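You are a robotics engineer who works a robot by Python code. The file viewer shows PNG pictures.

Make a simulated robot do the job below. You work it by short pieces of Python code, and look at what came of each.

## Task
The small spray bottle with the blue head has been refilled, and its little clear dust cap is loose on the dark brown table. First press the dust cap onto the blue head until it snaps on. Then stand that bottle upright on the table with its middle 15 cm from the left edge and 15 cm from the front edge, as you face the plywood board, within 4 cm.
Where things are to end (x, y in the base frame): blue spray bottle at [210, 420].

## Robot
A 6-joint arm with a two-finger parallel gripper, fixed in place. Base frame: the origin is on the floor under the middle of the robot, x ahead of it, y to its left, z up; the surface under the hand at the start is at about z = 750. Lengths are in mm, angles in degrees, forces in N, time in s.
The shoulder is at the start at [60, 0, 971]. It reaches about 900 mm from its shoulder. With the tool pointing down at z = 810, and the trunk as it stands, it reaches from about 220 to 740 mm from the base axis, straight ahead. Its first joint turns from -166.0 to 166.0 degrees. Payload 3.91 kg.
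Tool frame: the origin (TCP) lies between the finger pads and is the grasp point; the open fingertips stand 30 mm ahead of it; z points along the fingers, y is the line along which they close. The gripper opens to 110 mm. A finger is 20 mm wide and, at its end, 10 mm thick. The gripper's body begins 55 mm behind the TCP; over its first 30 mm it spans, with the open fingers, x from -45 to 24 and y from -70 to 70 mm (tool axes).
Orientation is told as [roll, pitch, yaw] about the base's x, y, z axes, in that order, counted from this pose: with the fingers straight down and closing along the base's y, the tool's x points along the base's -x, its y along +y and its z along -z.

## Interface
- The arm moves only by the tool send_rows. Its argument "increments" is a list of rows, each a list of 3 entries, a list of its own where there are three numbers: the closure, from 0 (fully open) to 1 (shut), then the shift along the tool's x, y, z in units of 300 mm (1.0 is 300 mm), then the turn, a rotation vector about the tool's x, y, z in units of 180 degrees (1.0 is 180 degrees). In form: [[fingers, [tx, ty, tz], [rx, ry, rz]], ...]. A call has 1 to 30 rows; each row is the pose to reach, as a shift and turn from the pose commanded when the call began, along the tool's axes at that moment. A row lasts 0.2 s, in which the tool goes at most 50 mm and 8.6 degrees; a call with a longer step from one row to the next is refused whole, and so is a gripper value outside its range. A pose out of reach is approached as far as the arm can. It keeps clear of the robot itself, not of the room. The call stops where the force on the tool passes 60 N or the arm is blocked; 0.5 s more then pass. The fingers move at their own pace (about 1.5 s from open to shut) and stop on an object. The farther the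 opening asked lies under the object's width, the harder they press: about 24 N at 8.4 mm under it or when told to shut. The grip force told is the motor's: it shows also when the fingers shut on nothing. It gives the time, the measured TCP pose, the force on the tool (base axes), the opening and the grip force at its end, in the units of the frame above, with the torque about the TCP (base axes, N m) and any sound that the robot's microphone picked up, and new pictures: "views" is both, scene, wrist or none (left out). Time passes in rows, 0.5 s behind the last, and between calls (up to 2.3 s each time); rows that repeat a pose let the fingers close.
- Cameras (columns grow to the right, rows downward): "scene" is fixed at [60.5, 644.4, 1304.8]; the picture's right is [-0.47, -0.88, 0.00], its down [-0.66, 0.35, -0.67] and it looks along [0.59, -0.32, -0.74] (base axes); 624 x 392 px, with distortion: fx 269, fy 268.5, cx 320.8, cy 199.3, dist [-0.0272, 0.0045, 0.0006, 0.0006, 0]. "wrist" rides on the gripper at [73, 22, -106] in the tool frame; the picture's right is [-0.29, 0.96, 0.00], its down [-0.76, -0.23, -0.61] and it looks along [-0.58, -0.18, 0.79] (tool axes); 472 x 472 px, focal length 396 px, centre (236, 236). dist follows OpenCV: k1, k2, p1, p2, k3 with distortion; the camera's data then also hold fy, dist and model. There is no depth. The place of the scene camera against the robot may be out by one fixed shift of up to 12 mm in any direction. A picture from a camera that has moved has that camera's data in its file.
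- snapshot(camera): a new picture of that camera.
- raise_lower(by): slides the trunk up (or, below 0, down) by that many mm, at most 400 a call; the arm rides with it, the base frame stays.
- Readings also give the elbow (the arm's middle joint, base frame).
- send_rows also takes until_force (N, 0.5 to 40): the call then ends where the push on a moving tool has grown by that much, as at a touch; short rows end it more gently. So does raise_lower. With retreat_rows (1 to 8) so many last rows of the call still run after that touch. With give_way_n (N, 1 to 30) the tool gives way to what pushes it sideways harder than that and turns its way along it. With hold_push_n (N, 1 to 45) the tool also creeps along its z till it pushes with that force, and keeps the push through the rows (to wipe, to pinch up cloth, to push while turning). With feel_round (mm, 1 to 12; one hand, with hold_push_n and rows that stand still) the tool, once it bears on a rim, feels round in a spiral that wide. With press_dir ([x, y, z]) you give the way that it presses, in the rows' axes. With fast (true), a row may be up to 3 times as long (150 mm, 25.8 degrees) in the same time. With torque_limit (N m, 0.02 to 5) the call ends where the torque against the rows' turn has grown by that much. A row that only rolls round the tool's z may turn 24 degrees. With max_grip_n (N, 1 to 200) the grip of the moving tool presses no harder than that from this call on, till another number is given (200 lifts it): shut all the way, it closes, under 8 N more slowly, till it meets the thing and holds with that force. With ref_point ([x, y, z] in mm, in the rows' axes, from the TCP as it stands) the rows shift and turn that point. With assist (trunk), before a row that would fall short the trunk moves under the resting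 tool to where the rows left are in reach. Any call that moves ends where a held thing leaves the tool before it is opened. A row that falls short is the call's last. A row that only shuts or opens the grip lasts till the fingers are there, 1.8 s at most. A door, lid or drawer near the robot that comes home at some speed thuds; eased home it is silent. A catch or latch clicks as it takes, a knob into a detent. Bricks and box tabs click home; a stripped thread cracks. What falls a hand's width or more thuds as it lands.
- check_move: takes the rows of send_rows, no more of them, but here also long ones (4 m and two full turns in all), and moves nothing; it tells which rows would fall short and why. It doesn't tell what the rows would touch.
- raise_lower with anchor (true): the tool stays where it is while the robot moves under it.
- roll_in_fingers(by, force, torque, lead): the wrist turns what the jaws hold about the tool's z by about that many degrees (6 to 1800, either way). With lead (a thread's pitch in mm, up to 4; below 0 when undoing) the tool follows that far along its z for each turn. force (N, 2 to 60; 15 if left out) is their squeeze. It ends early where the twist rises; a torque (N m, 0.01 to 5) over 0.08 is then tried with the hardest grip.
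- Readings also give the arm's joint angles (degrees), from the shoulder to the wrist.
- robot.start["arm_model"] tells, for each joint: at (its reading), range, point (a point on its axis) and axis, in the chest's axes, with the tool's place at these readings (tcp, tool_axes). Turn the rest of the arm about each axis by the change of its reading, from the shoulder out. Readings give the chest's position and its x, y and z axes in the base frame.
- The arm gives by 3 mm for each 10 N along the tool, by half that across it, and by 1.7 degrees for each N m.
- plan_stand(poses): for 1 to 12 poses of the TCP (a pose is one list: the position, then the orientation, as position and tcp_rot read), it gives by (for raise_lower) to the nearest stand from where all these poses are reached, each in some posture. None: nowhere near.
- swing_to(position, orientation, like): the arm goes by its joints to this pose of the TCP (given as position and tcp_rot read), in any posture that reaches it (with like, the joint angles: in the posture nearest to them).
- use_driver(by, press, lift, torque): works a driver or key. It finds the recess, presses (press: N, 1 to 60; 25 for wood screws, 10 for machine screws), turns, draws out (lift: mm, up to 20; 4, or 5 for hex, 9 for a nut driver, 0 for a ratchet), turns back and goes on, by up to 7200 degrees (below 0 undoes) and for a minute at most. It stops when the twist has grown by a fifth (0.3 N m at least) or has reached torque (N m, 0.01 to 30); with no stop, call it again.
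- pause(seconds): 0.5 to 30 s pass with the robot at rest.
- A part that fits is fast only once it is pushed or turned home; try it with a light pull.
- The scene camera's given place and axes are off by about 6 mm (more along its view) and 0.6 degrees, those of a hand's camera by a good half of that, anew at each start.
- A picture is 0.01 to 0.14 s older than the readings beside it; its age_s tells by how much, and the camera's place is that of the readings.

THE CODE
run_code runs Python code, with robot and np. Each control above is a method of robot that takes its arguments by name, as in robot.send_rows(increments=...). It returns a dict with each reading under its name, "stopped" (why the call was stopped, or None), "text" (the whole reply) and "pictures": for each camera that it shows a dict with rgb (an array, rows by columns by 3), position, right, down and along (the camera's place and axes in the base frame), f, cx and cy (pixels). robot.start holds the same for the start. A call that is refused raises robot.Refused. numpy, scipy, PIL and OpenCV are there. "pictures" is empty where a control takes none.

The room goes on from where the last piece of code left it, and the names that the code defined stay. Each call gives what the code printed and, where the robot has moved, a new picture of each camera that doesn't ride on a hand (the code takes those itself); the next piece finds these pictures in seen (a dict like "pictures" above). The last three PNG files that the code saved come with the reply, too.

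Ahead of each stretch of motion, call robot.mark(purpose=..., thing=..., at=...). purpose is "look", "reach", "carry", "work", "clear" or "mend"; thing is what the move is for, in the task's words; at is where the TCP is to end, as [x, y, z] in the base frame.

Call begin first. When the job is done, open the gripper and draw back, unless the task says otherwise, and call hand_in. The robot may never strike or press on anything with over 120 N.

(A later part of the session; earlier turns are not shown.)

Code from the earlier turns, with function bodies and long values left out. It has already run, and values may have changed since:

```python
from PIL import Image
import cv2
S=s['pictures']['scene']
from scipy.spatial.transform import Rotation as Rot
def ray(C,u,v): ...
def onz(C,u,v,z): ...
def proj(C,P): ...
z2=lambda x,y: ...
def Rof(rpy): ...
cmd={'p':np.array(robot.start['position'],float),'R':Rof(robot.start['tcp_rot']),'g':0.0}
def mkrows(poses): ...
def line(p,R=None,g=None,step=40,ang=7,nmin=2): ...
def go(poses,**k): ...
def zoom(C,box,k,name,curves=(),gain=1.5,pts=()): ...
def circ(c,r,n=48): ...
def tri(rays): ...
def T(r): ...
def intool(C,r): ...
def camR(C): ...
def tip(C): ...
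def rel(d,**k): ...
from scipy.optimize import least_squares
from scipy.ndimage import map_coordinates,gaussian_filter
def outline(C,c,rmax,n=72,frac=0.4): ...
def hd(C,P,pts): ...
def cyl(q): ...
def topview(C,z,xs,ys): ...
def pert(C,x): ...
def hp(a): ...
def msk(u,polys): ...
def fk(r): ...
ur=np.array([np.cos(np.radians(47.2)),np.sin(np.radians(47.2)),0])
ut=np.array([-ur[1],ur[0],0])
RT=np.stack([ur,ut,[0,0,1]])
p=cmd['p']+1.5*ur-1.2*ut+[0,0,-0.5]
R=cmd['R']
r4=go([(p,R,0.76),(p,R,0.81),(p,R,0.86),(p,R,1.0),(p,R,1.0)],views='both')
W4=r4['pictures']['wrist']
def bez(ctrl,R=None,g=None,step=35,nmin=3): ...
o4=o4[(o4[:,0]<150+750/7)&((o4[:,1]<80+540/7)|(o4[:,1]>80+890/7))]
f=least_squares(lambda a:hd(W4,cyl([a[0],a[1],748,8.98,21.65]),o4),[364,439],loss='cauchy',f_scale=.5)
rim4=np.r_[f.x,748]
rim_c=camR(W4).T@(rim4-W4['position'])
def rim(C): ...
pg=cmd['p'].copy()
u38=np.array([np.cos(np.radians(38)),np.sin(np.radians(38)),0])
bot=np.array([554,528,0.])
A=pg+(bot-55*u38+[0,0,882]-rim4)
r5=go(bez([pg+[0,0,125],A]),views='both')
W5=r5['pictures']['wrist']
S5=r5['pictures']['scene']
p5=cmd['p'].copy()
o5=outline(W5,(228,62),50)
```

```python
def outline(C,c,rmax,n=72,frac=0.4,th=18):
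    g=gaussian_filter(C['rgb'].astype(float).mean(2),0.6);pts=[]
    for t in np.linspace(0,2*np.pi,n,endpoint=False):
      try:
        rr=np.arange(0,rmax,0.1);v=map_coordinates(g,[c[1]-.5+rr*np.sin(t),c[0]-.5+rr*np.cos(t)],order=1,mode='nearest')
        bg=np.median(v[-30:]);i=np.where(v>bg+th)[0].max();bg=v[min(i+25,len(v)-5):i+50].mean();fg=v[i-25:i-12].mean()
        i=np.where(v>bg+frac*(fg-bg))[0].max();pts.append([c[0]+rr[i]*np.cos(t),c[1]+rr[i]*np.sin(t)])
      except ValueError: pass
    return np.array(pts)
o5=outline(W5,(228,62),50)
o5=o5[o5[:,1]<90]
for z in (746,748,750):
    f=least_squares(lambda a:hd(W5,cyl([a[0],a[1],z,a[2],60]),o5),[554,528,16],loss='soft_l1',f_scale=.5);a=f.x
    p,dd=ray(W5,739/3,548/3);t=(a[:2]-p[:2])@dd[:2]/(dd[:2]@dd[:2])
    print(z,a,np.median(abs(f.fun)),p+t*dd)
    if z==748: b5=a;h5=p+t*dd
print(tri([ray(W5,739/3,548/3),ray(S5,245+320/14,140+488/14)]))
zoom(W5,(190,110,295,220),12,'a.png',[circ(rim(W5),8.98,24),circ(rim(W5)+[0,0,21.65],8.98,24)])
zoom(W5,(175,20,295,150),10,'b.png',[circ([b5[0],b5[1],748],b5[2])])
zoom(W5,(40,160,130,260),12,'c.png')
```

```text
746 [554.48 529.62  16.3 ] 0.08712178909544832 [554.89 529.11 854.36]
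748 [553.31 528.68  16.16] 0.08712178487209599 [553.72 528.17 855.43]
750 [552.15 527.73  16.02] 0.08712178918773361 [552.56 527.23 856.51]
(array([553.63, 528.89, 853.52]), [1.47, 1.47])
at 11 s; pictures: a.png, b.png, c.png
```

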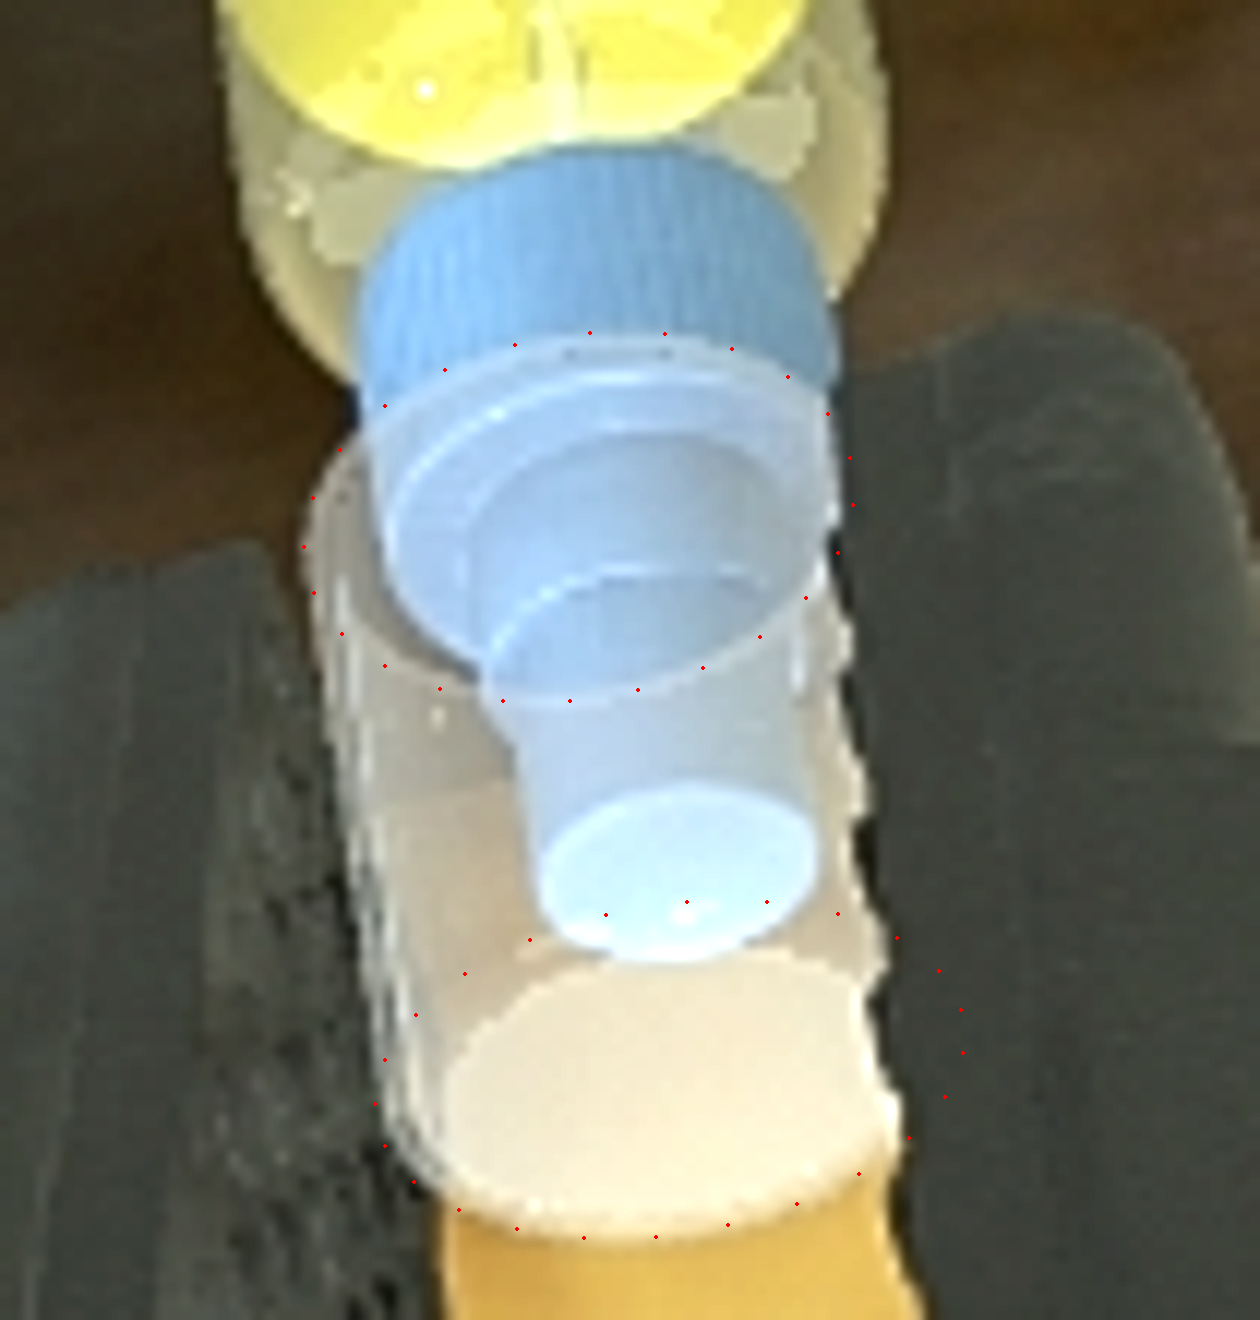

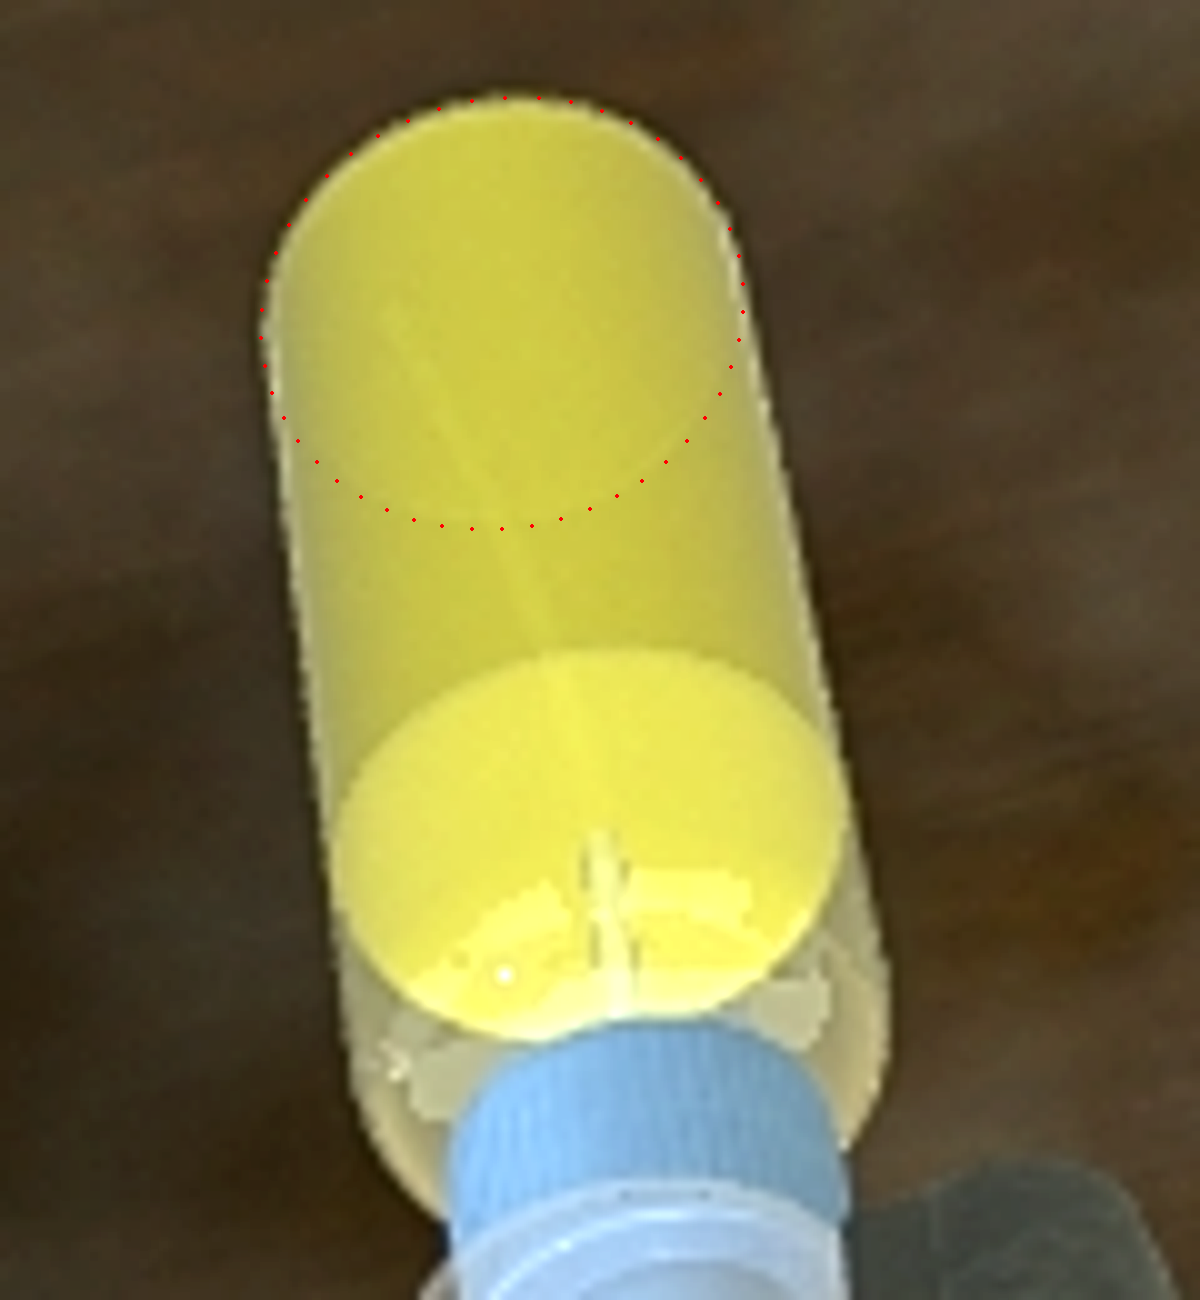

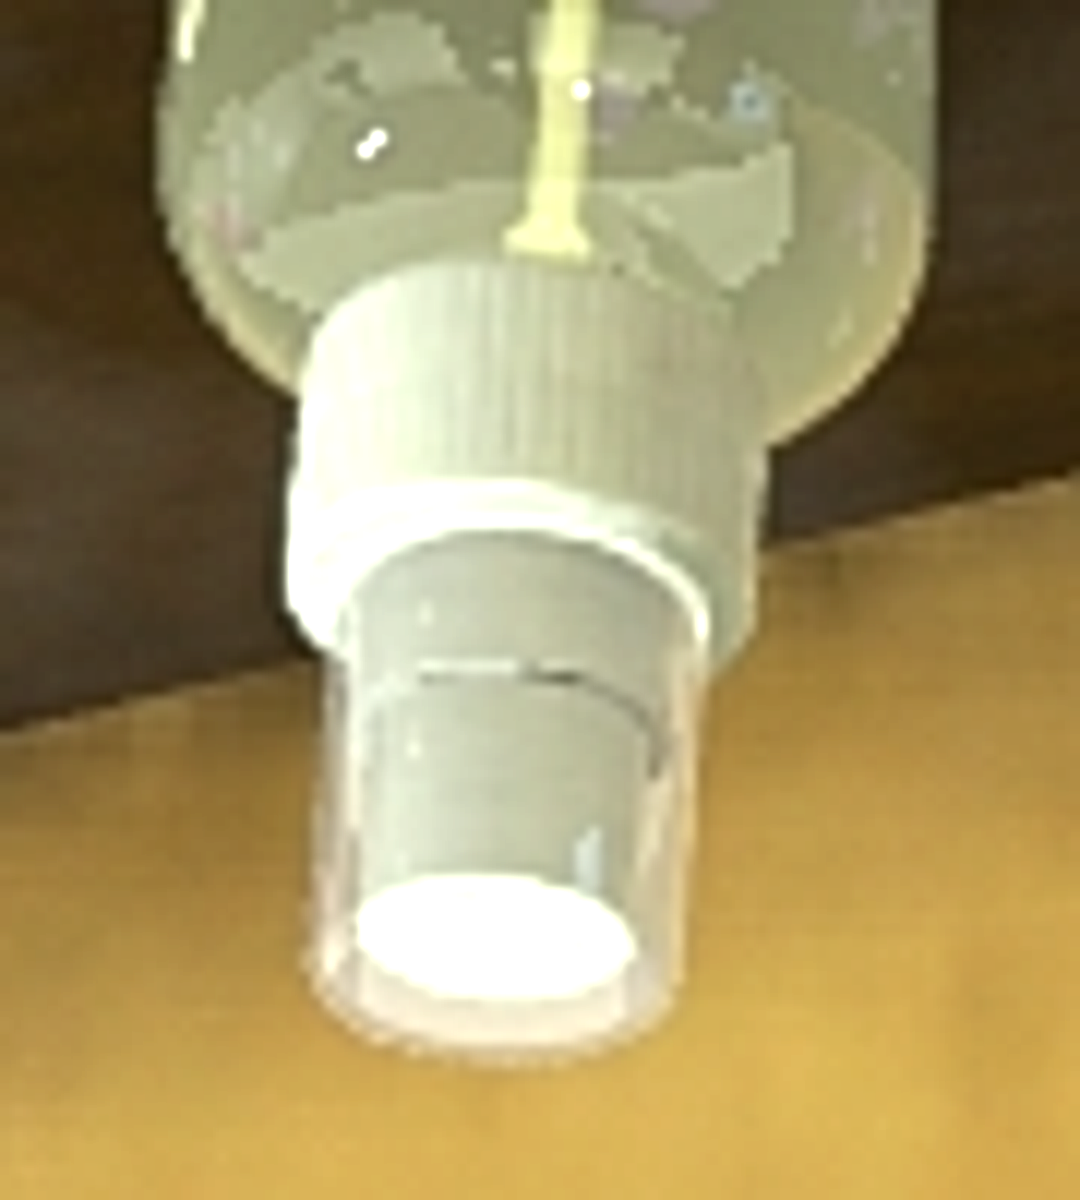

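```python
d6=np.array([553.7,528.2,862.5])-rim(W5)
r6=go(bez([p5+d6*[.8,.8,.2],p5+d6],step=18),views='both')
W6=r6['pictures']['wrist'];S6=r6['pictures']['scene'];p6=cmd['p'].copy()
print(rim(W6),d6,rim(W6)-rim(W5),fk(r6)[0]-fk(r5)[0],T(r6)[0]-T(r5)[0])
Image.fromarray(W6['rgb']).resize((1416,1416),Image.BICUBIC).save('w.png')
zoom(W6,(180,45,295,175),10,'a.png',[circ(rim(W6),8.98,24),circ(h5,6,24)],gain=1.2)
zoom(S6,(245,150,295,215),18,'b.png')
```

```text
time: 12.6
position: [549.4, 519.2, 898.5]
tcp_rot: [0.0, -24.9, 47.2]
ft_force: [0.8, 0.8, 0.3]
ft_torque: [0.0, 0.02, -0.01]
grip_width: 16.6
grip_force: 23.5
joint angles: [-46.5, 60.2, 0.0, 40.6, 0.5, 54.2, -0.9]
elbow: [267.2, 219.2, 1176.1]
joints allow a turn about the tool's z of: [170.0, -170.0]
trunk travel left (down, up): [-411.0, 179.0]
chest position: [0.4, 2.2, 970.8]
chest axes: [[1.0, 0.0, -0.0009], [0.0, 1.0, -0.0016], [0.0009, 0.0016, 1.0]]
[554.44 525.6  862.49] [ 41.14  34.67 -17.42] [ 41.88  32.07 -17.43] [ 40.58  32.76 -17.36] [ 40.7  33.8 -17.8]
at 13 s; pictures: scene, w.png, a.png, b.png
```

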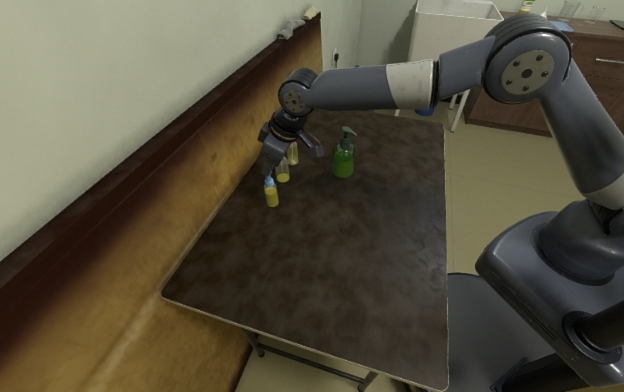

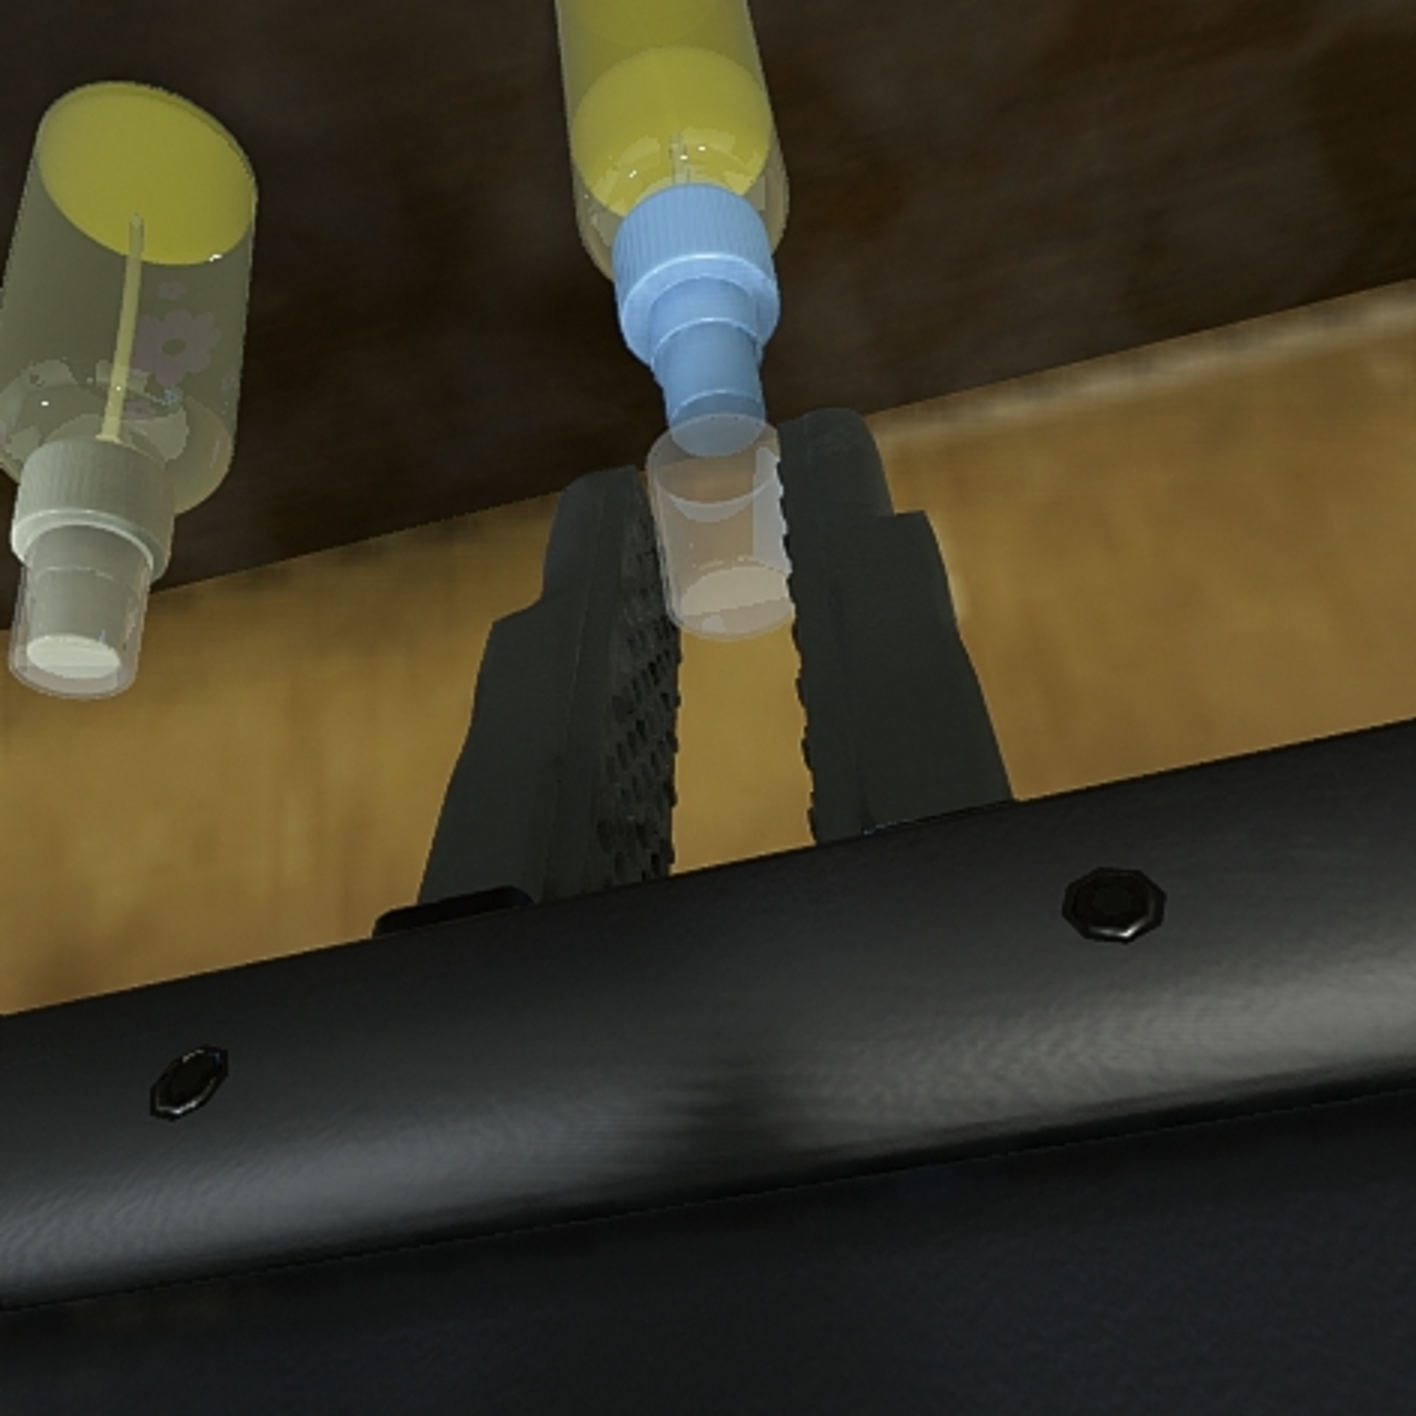

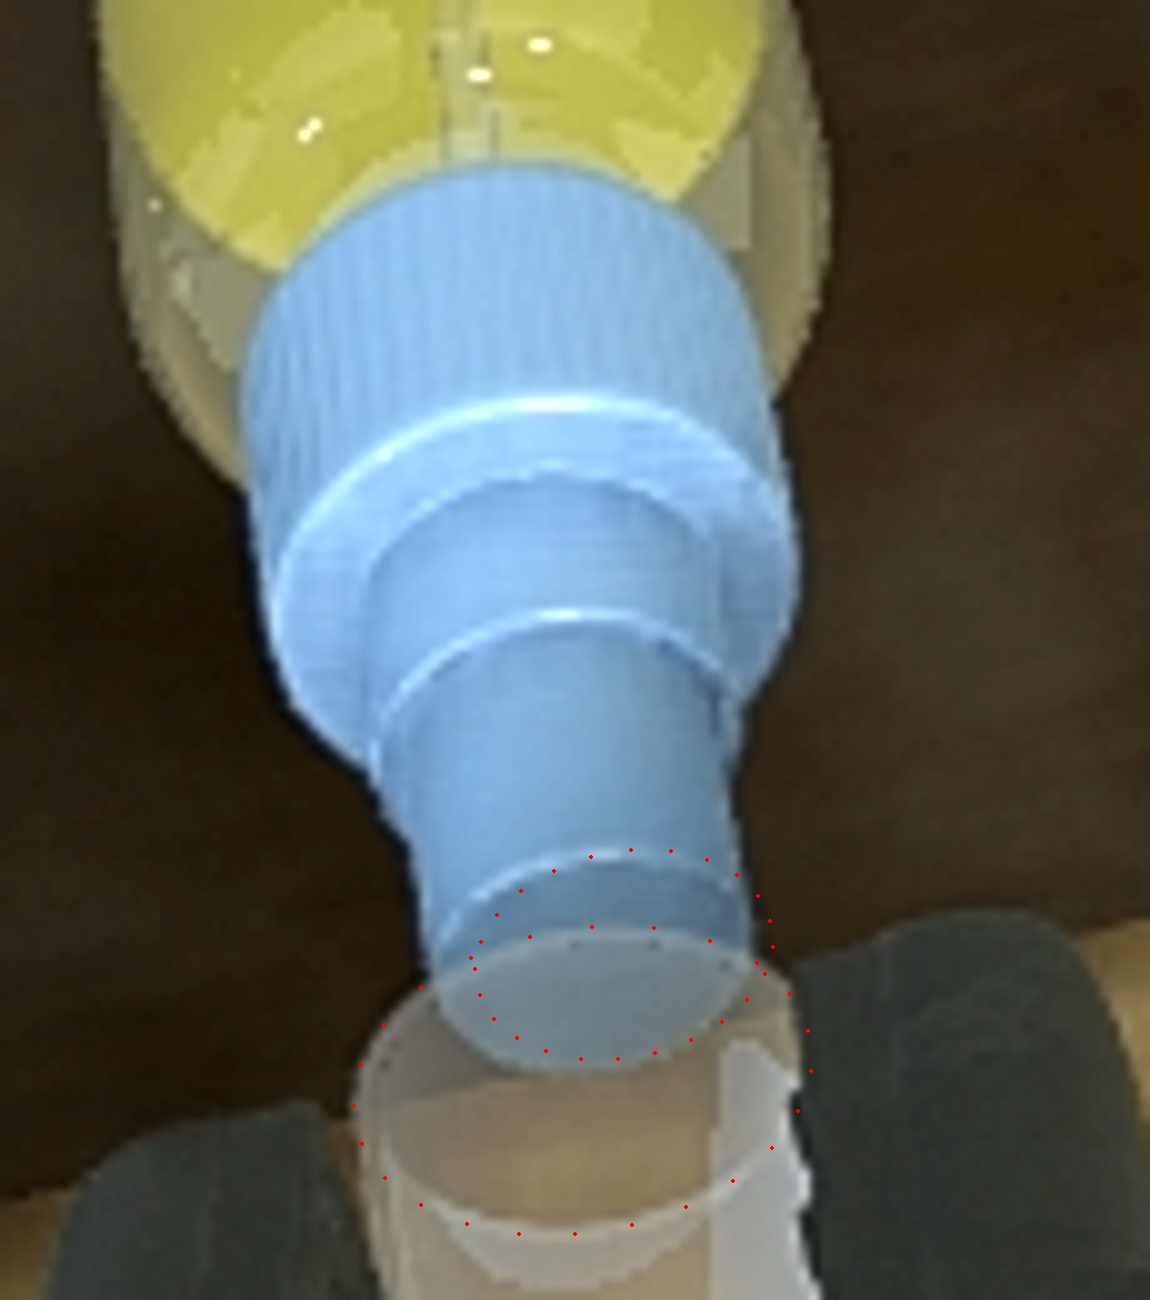

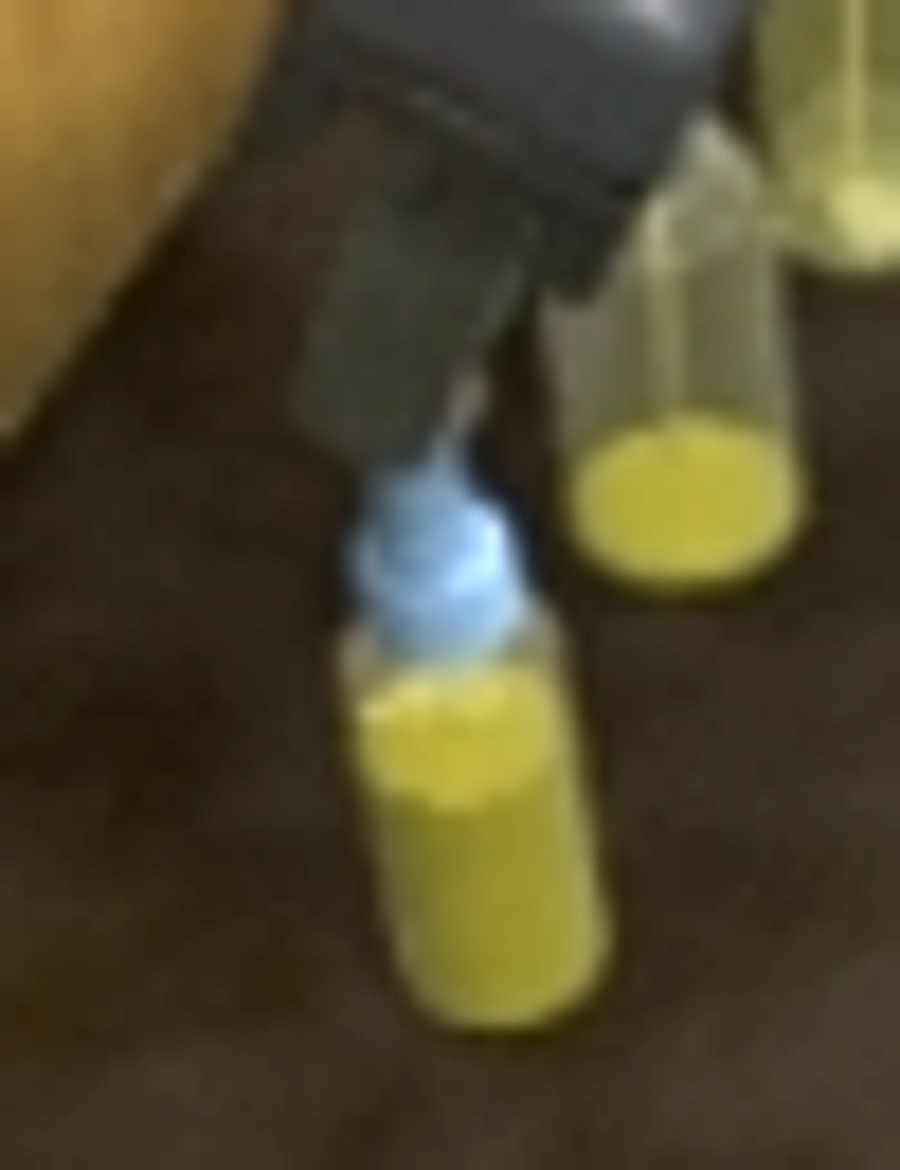

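```python
u5=(190+678/12,110+875/12);u6=(239.3,141.3)
for z in (853,855.4,857): print(z,RT@(onz(W6,*u6,z)-rim(W6)))
for mv in (d6,fk(r6)[0]-fk(r5)[0],rim(W6)-rim(W5),T(r6)[0]-T(r5)[0]):
    W5s=dict(W5);W5s['position']=W5['position']+(rim(W6)-mv-rim(W5))
    x,e=tri([ray(W5s,*u5),ray(W6,*u6)]);print(x,e,RT@(x-rim(W6)))
print(Rot.from_matrix(camR(W6)@camR(W5).T).as_rotvec(degrees=True),Rot.from_matrix(camR(W6)@camR(W4).T).as_rotvec(degrees=True))
```

```text
853 [ 3.87  0.63 -9.49]
855.4 [ 1.2   1.02 -7.09]
857 [-0.57  1.28 -5.49]
[557.3  528.68 852.62] [0.58, 0.58] [ 4.2  -0.01 -9.87]
[552.01 525.15 858.27] [0.01, 0.01] [-1.98  1.48 -4.22]
[553.14 526.93 856.5 ] [0.66, 0.66] [ 0.08  1.86 -5.99]
[552.63 525.18 857.82] [0.38, 0.38] [-1.55  1.04 -4.67]
[-0.05  0.1   0.03] [-0.11  0.22  0.04]
at 13 s; pictures: none, as the robot has not moved
```

```python
S4=r4['pictures']['scene']
def edge(a,b,n=10): return np.linspace(a,b,n)
def fing(tp,R):
    out=[]
    for y in (9,15):
        c=lambda x,z:tp+R@np.array([x,y,z])
        out+=[edge(c(10,0),c(10,-35)),edge(c(-10,0),c(-10,-35)),edge(c(10,0),c(-10,0))]
    return out
capS=onz(S,323+483/40,226+488/40,748+10.8)-[0,0,10.8]
headS=onz(S5,245+320/14,140+488/14,855.9)
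print(capS,headS)
t4=capS+tip(W4)-rim(W4)
t6=headS+tip(W6)-onz(W6,*u6,855.9)
zoom(S4,(320,215,355,250),28,'a.png',fing(t4,cmd['R'])+[circ(capS,9,24)],gain=3)
zoom(S6,(253,155,288,190),28,'b.png',fing(t6,cmd['R'])+[circ(t6-tip(W6)+rim(W6),9,24)],gain=3)
```

```text
[365.54 441.75 748.  ] [548.87 529.77 855.9 ]
at 13 s; pictures: a.png, b.png
```

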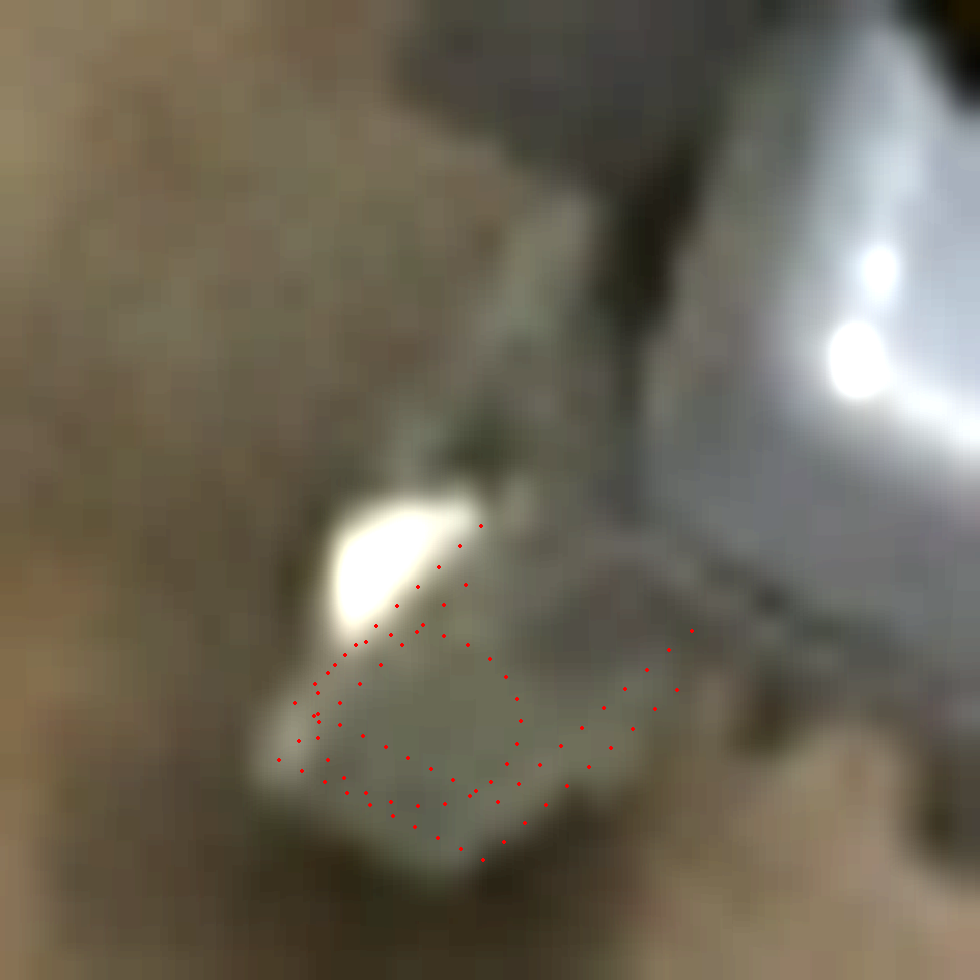

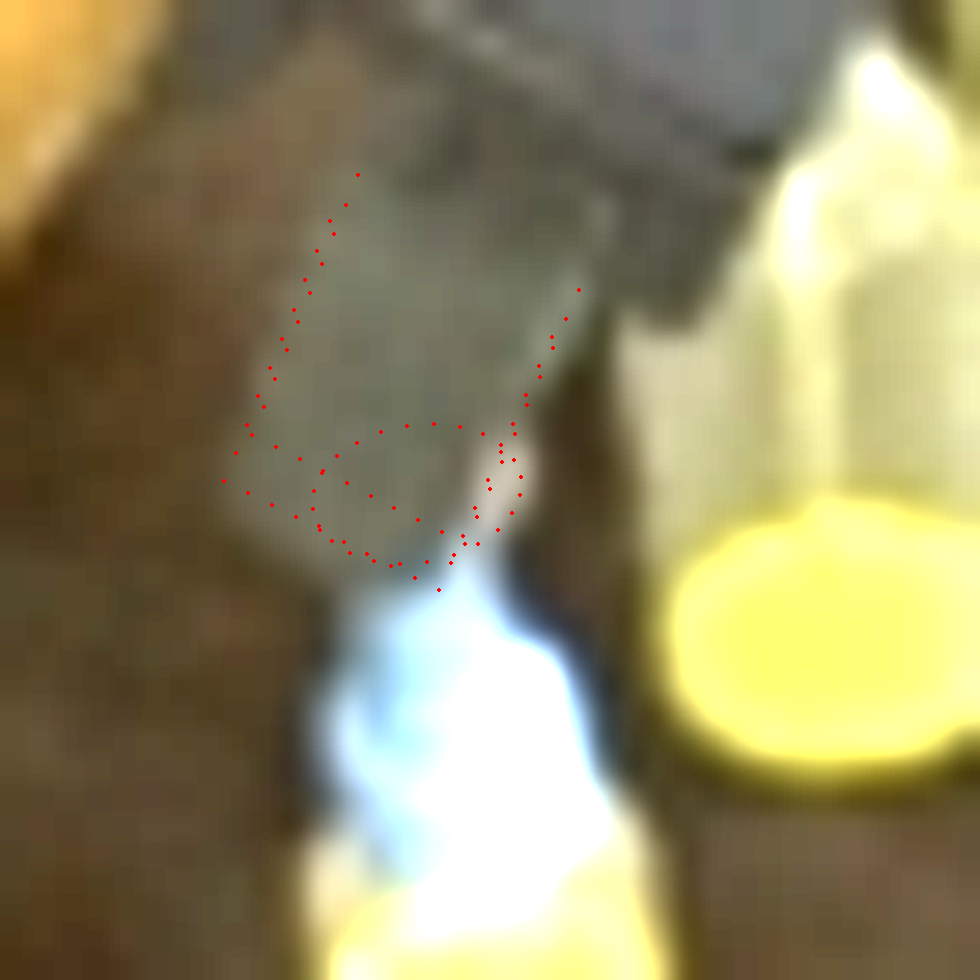

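```python
c=0.9*ur+1.1*ut;R=cmd['R']
robot.mark(purpose='work',thing='clear dust cap onto the blue head',at=list(map(float,p6+c+[0,0,-27])))
poses=[(p6+c*min(1,(i+1)/2)+[0,0,-z],R,1.0) for i,z in enumerate([1.5,3,4.3,5.6,6.9,8.2,9.5,10.8,12,13.5])]
r7=go(poses,views='both',until_force=2.5)
W7=r7['pictures']['wrist'];S7=r7['pictures']['scene'];p7=cmd['p'].copy()
print(rim(W7),rim(W7)-rim(W6),fk(r7)[0]-fk(r6)[0])
zoom(W7,(180,70,295,220),9,'a.png',[circ(rim(W7),8.98,24)],gain=1.3)
```

```text
time: 14.7
position: [548.9, 521.7, 891.3]
tcp_rot: [0.1, -25.1, 47.2]
ft_force: [0.1, 0.3, 0.7]
ft_torque: [-0.01, -0.03, 0.0]
grip_width: 16.6
grip_force: 24.0
joint angles: [-46.7, 61.0, 0.0, 40.4, 0.4, 53.5, -0.7]
elbow: [269.2, 219.3, 1173.0]
joints allow a turn about the tool's z of: [170.0, -170.0]
trunk travel left (down, up): [-411.0, 179.0]
chest position: [0.3, 2.1, 970.7]
chest axes: [[1.0, 0.0, -0.0008], [0.0, 1.0, -0.0016], [0.0008, 0.0016, 1.0]]
stopped in row 8: the force on the tool changed by as much as was asked; the commanded pose now lies on the row's line, as far along as the tool got
[553.91 529.28 855.17] [-0.53  3.68 -7.33] [-0.08  3.1  -7.46]
at 15 s; pictures: scene, a.png
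```

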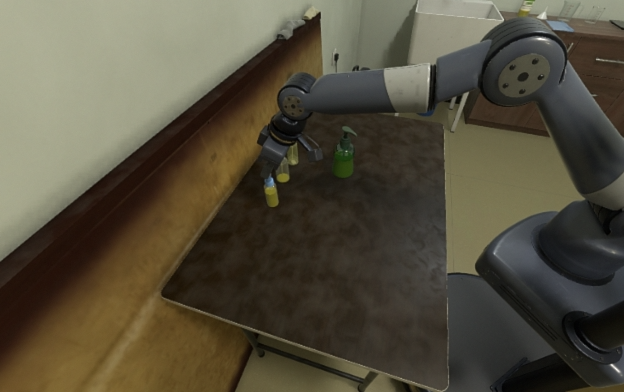

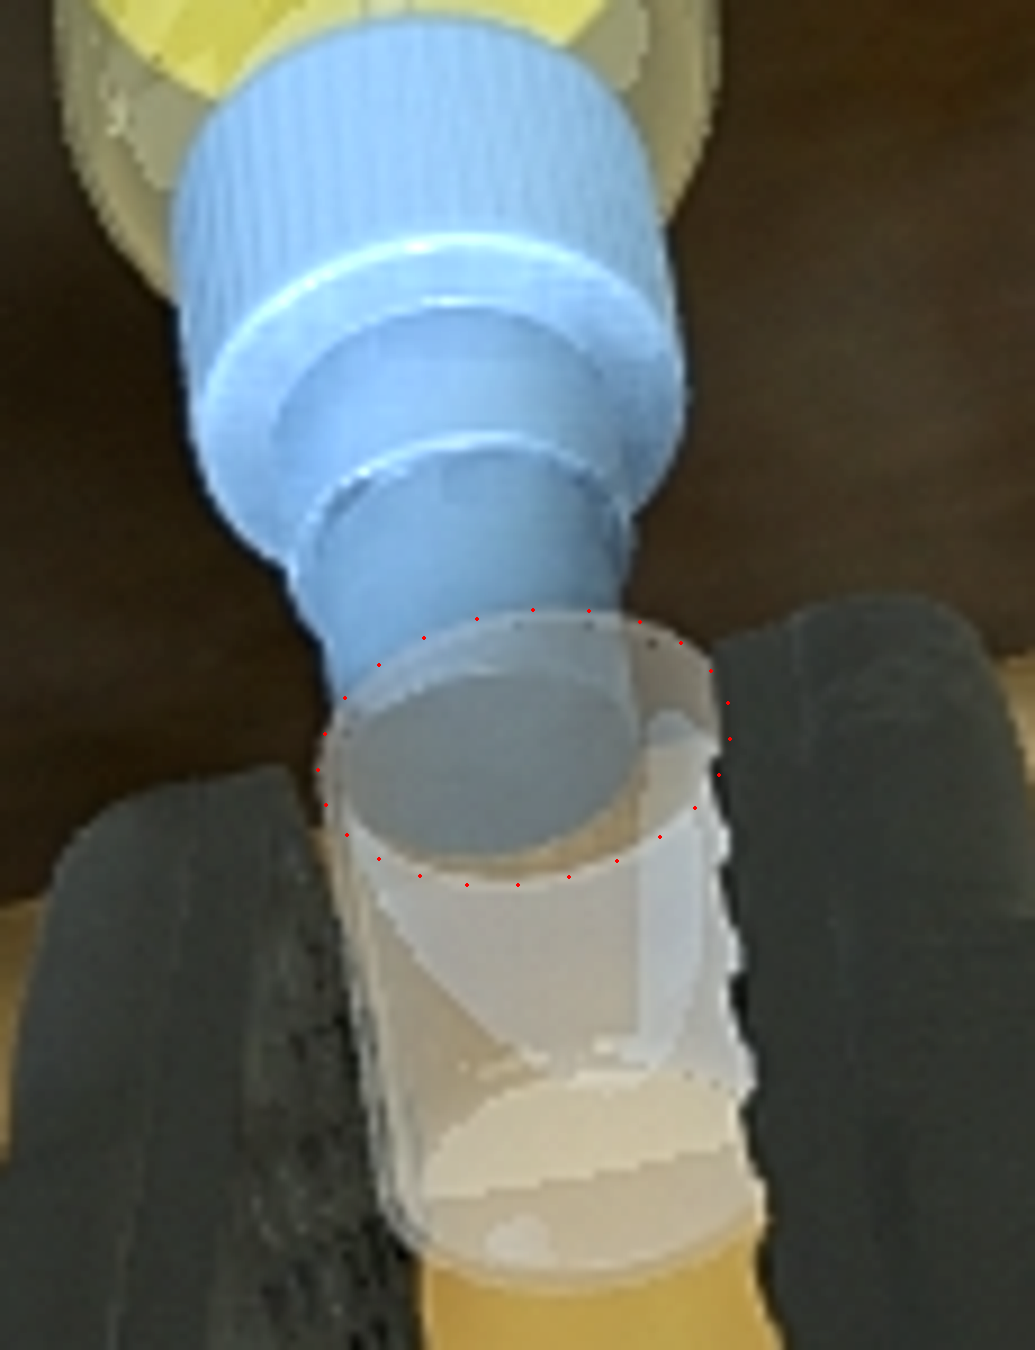

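```python
e=RT@(onz(W7,234.4,154.1,rim(W7)[2])-rim(W7));print(e)
cmd['p']=p6+c+[0,0,-7.4];p7=cmd['p'].copy()
c=0.4*ur-1.3*ut
r8=go([(p7+[0,0,0.9],R,1.0),(p7+c+[0,0,0.9],R,1.0)],views='both')
W8=r8['pictures']['wrist'];p8=cmd['p'].copy()
print(rim(W8),RT@(rim(W8)-rim(W7)),RT@(fk(r8)[0]-fk(r7)[0]))
zoom(W8,(180,70,295,220),9,'a.png',[circ(rim(W8),8.98,24)],gain=1.3)
```

```text
[-0.46 -1.47  0.  ]
time: 15.5
position: [551.4, 522.0, 892.3]
tcp_rot: [0.1, -25.1, 47.2]
ft_force: [-1.0, -1.0, 0.2]
ft_torque: [0.01, -0.03, 0.02]
grip_width: 16.6
grip_force: 23.5
joint angles: [-46.6, 61.1, 0.0, 40.2, 0.5, 53.6, -0.8]
elbow: [271.6, 221.4, 1173.5]
joints allow a turn about the tool's z of: [170.0, -170.0]
trunk travel left (down, up): [-411.0, 179.0]
chest position: [0.3, 2.2, 970.8]
chest axes: [[1.0, 0.0, -0.0008], [0.0, 1.0, -0.0016], [0.0008, 0.0016, 1.0]]
[556.03 530.02 854.77] [ 1.98 -1.05 -0.4 ] [ 0.51 -0.96  0.04]
at 16 s; pictures: scene, a.png
```

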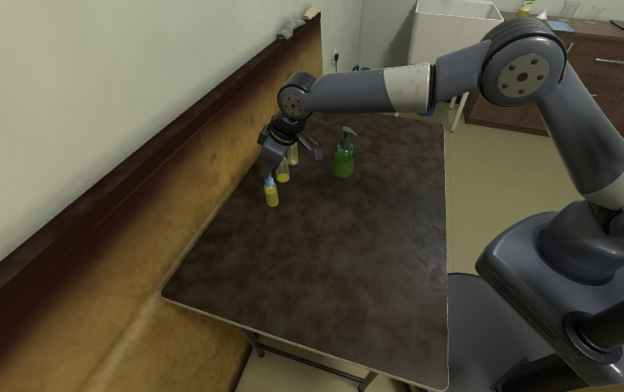

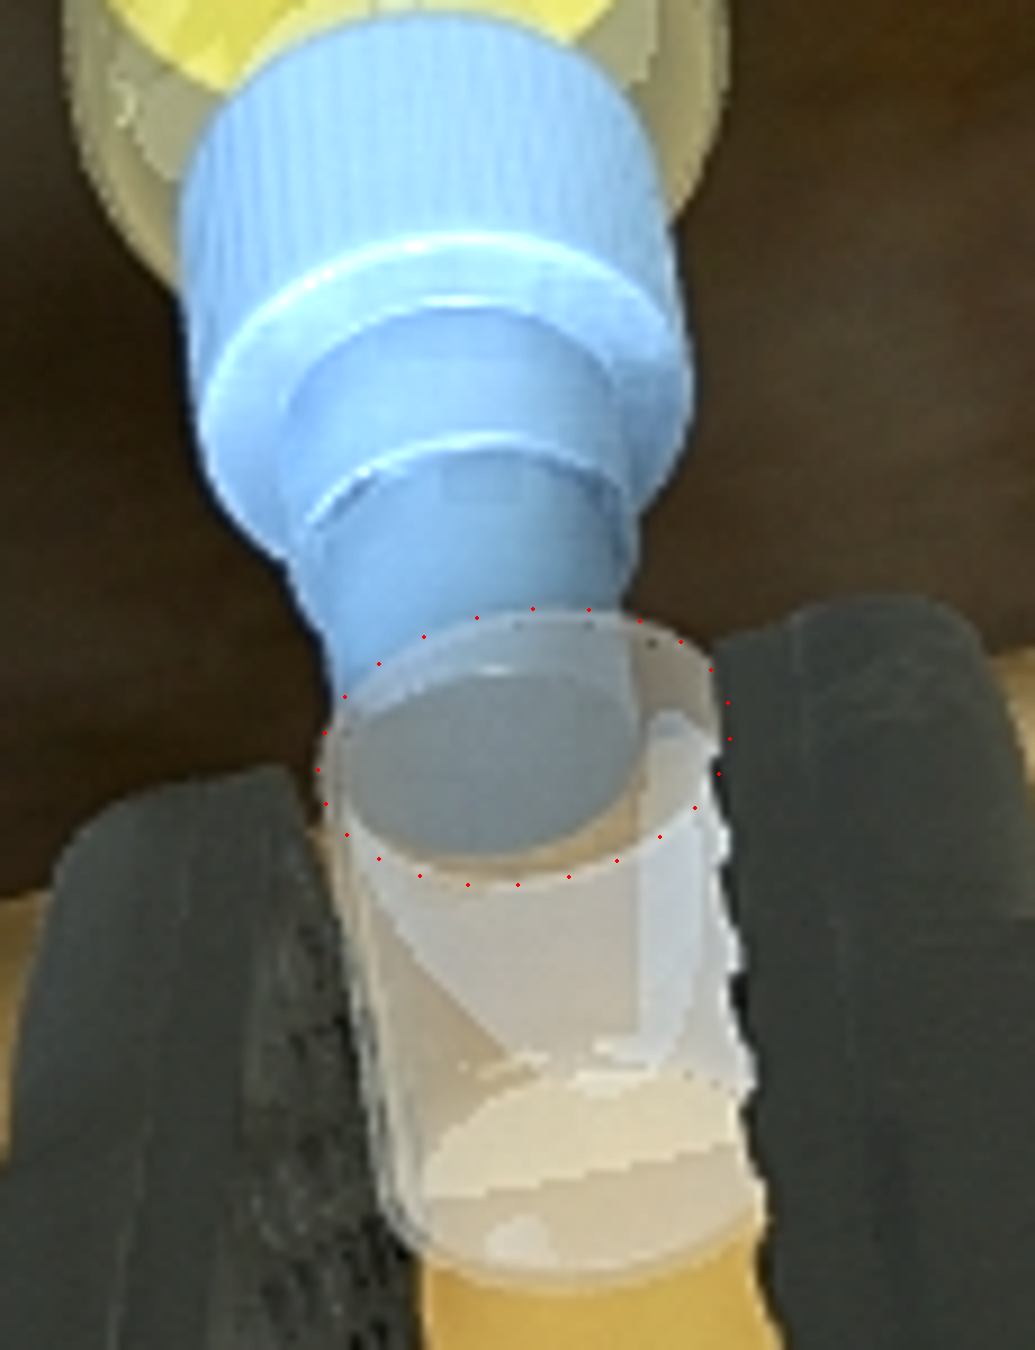

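```python
def shift(A,B,box,m=12):
    a=A['rgb'][box[1]:box[3],box[0]:box[2]];b=B['rgb'][box[1]-m:box[3]+m,box[0]-m:box[2]+m]
    c=cv2.matchTemplate(b,a,cv2.TM_CCOEFF_NORMED);y,x=np.unravel_index(c[1:-1,1:-1].argmax(),c[1:-1,1:-1].shape);x+=1;y+=1
    return np.array([x-m+(c[y,x-1]-c[y,x+1])/(2*(c[y,x-1]+c[y,x+1]-2*c[y,x])),y-m+(c[y-1,x]-c[y+1,x])/(2*(c[y-1,x]+c[y+1,x]-2*c[y,x])),c.max()])
print(shift(W7,W8,(14,150,70,250)))
r9=go([(p8+[0,0,1],R,1.0),(p8+[0,0,2],R,1.0)],views='both')
W9=r9['pictures']['wrist'];p9=cmd['p'].copy()
print(rim(W9),RT@(rim(W9)-rim(W7)),RT@(fk(r9)[0]-fk(r7)[0]))
print(shift(W7,W9,(14,150,70,250)),shift(W7,W9,(190,60,265,125)))
zoom(W9,(180,70,295,220),9,'a.png',[circ(rim(W9),8.98,24)],gain=1.3)
```

```text
[ 1.69 -1.3   0.98]
time: 16.4
position: [550.7, 522.0, 894.0]
tcp_rot: [0.1, -25.1, 47.2]
ft_force: [-0.1, 0.6, 0.8]
ft_torque: [0.01, 0.01, -0.02]
grip_width: 16.6
grip_force: 24.0
joint angles: [-46.6, 60.9, 0.0, 40.1, 0.4, 53.9, -0.8]
elbow: [272.3, 221.2, 1174.7]
joints allow a turn about the tool's z of: [170.0, -170.0]
trunk travel left (down, up): [-411.0, 179.0]
chest position: [0.3, 2.2, 970.8]
chest axes: [[1.0, 0.0, -0.0008], [0.0, 1.0, -0.0016], [0.0008, 0.0016, 1.0]]
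[553.83 529.06 858.21] [-0.22 -0.09  3.04] [ 0.29 -1.24  2.79]
[ 1.83 -5.07  0.98] [ 1.3  -5.81  0.99]
at 16 s; pictures: scene, a.png
```

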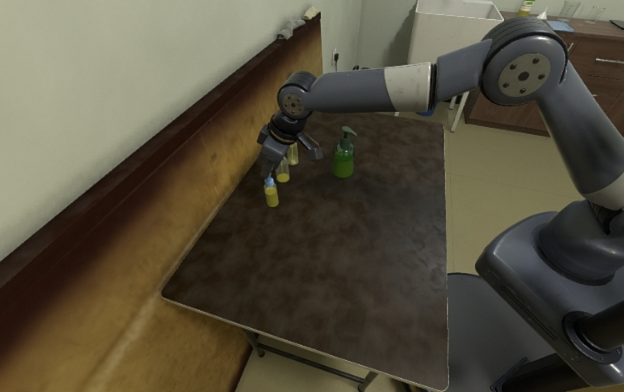

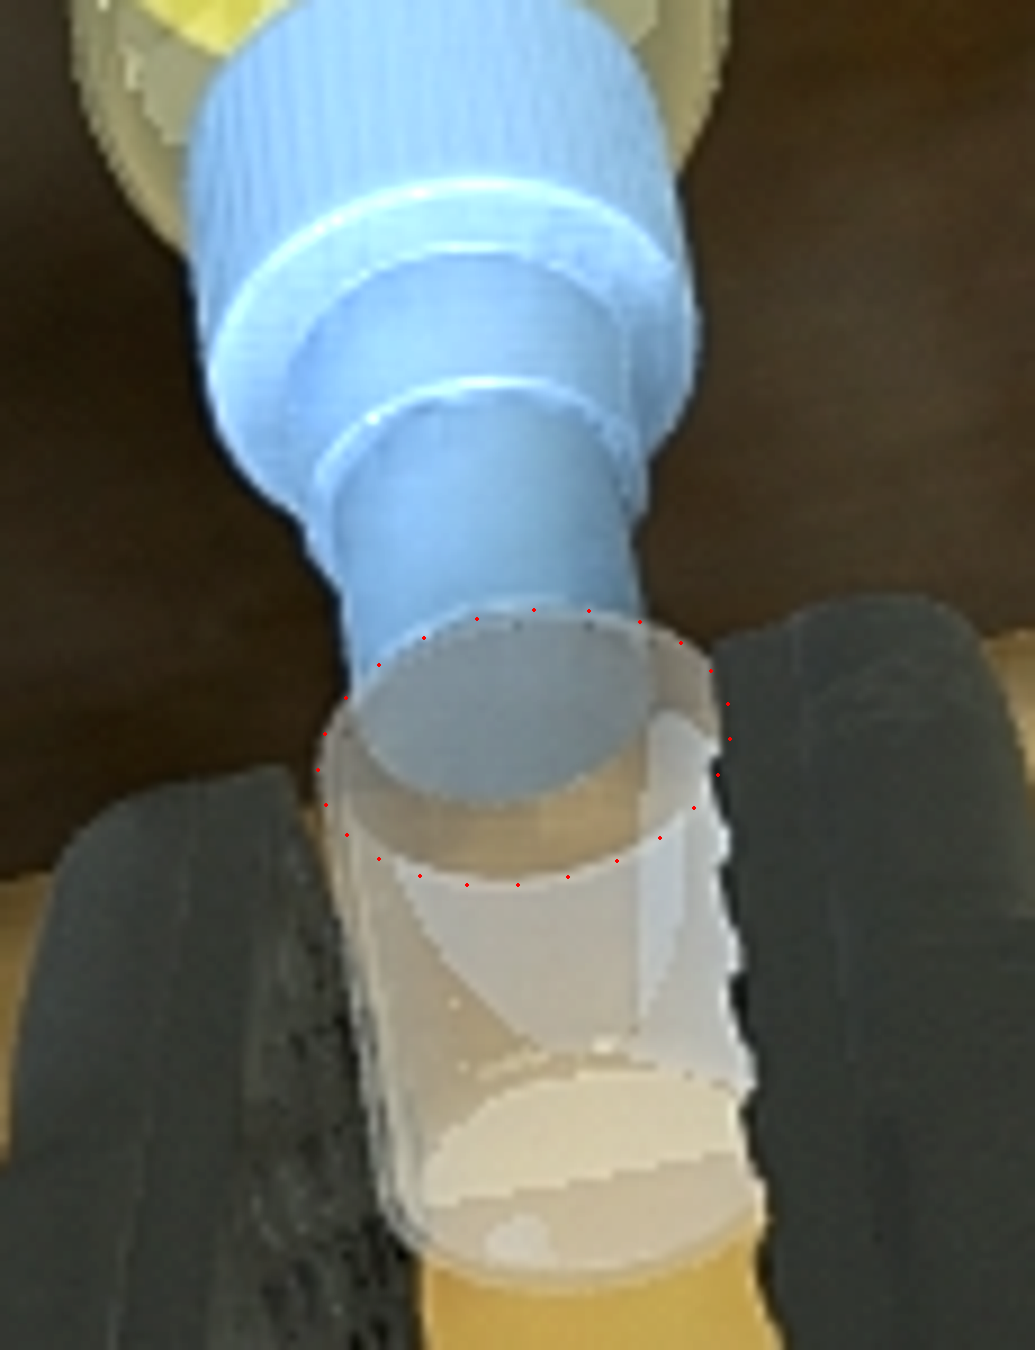

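```python
e=RT@(onz(W9,235.8,148.1,rim(W9)[2]-2.6)-rim(W9));print(e)
c=np.clip(e[0],-.6,.6)*ur+np.clip(e[1],-.6,.6)*ut
poses=[(p9+c+[0,0,-z],R,1.0) for z in [0.8,2,3.2,4.4,5.8,7.4,9,10.5,12]]
r10=go(poses,views='both',until_force=2.5)
W10=r10['pictures']['wrist'];p10=cmd['p'].copy()
print(rim(W10),RT@(rim(W10)-rim(W7)),RT@(fk(r10)[0]-fk(r7)[0]))
zoom(W10,(180,70,295,220),9,'a.png',[circ(rim(W10),8.98,24)],gain=1.3)
```

```text
[-0.6  -0.53 -2.6 ]
time: 18.4
position: [549.9, 519.6, 881.3]
tcp_rot: [0.1, -25.1, 47.2]
ft_force: [0.4, 0.6, 1.2]
ft_torque: [0.02, -0.02, 0.0]
grip_width: 16.6
grip_force: 23.8
joint angles: [-46.5, 61.4, 0.0, 41.3, 0.5, 52.2, -0.9]
elbow: [269.1, 223.2, 1174.2]
joints allow a turn about the tool's z of: [170.0, -170.0]
trunk travel left (down, up): [-411.0, 179.0]
chest position: [0.3, 2.2, 970.7]
chest axes: [[1.0, 0.0, -0.0008], [0.0, 1.0, -0.0016], [0.0008, 0.0016, 1.0]]
[555.42 527.34 844.85] [ -0.4   -2.43 -10.31] [-0.86 -2.22 -9.44]
at 18 s; pictures: scene, a.png
```

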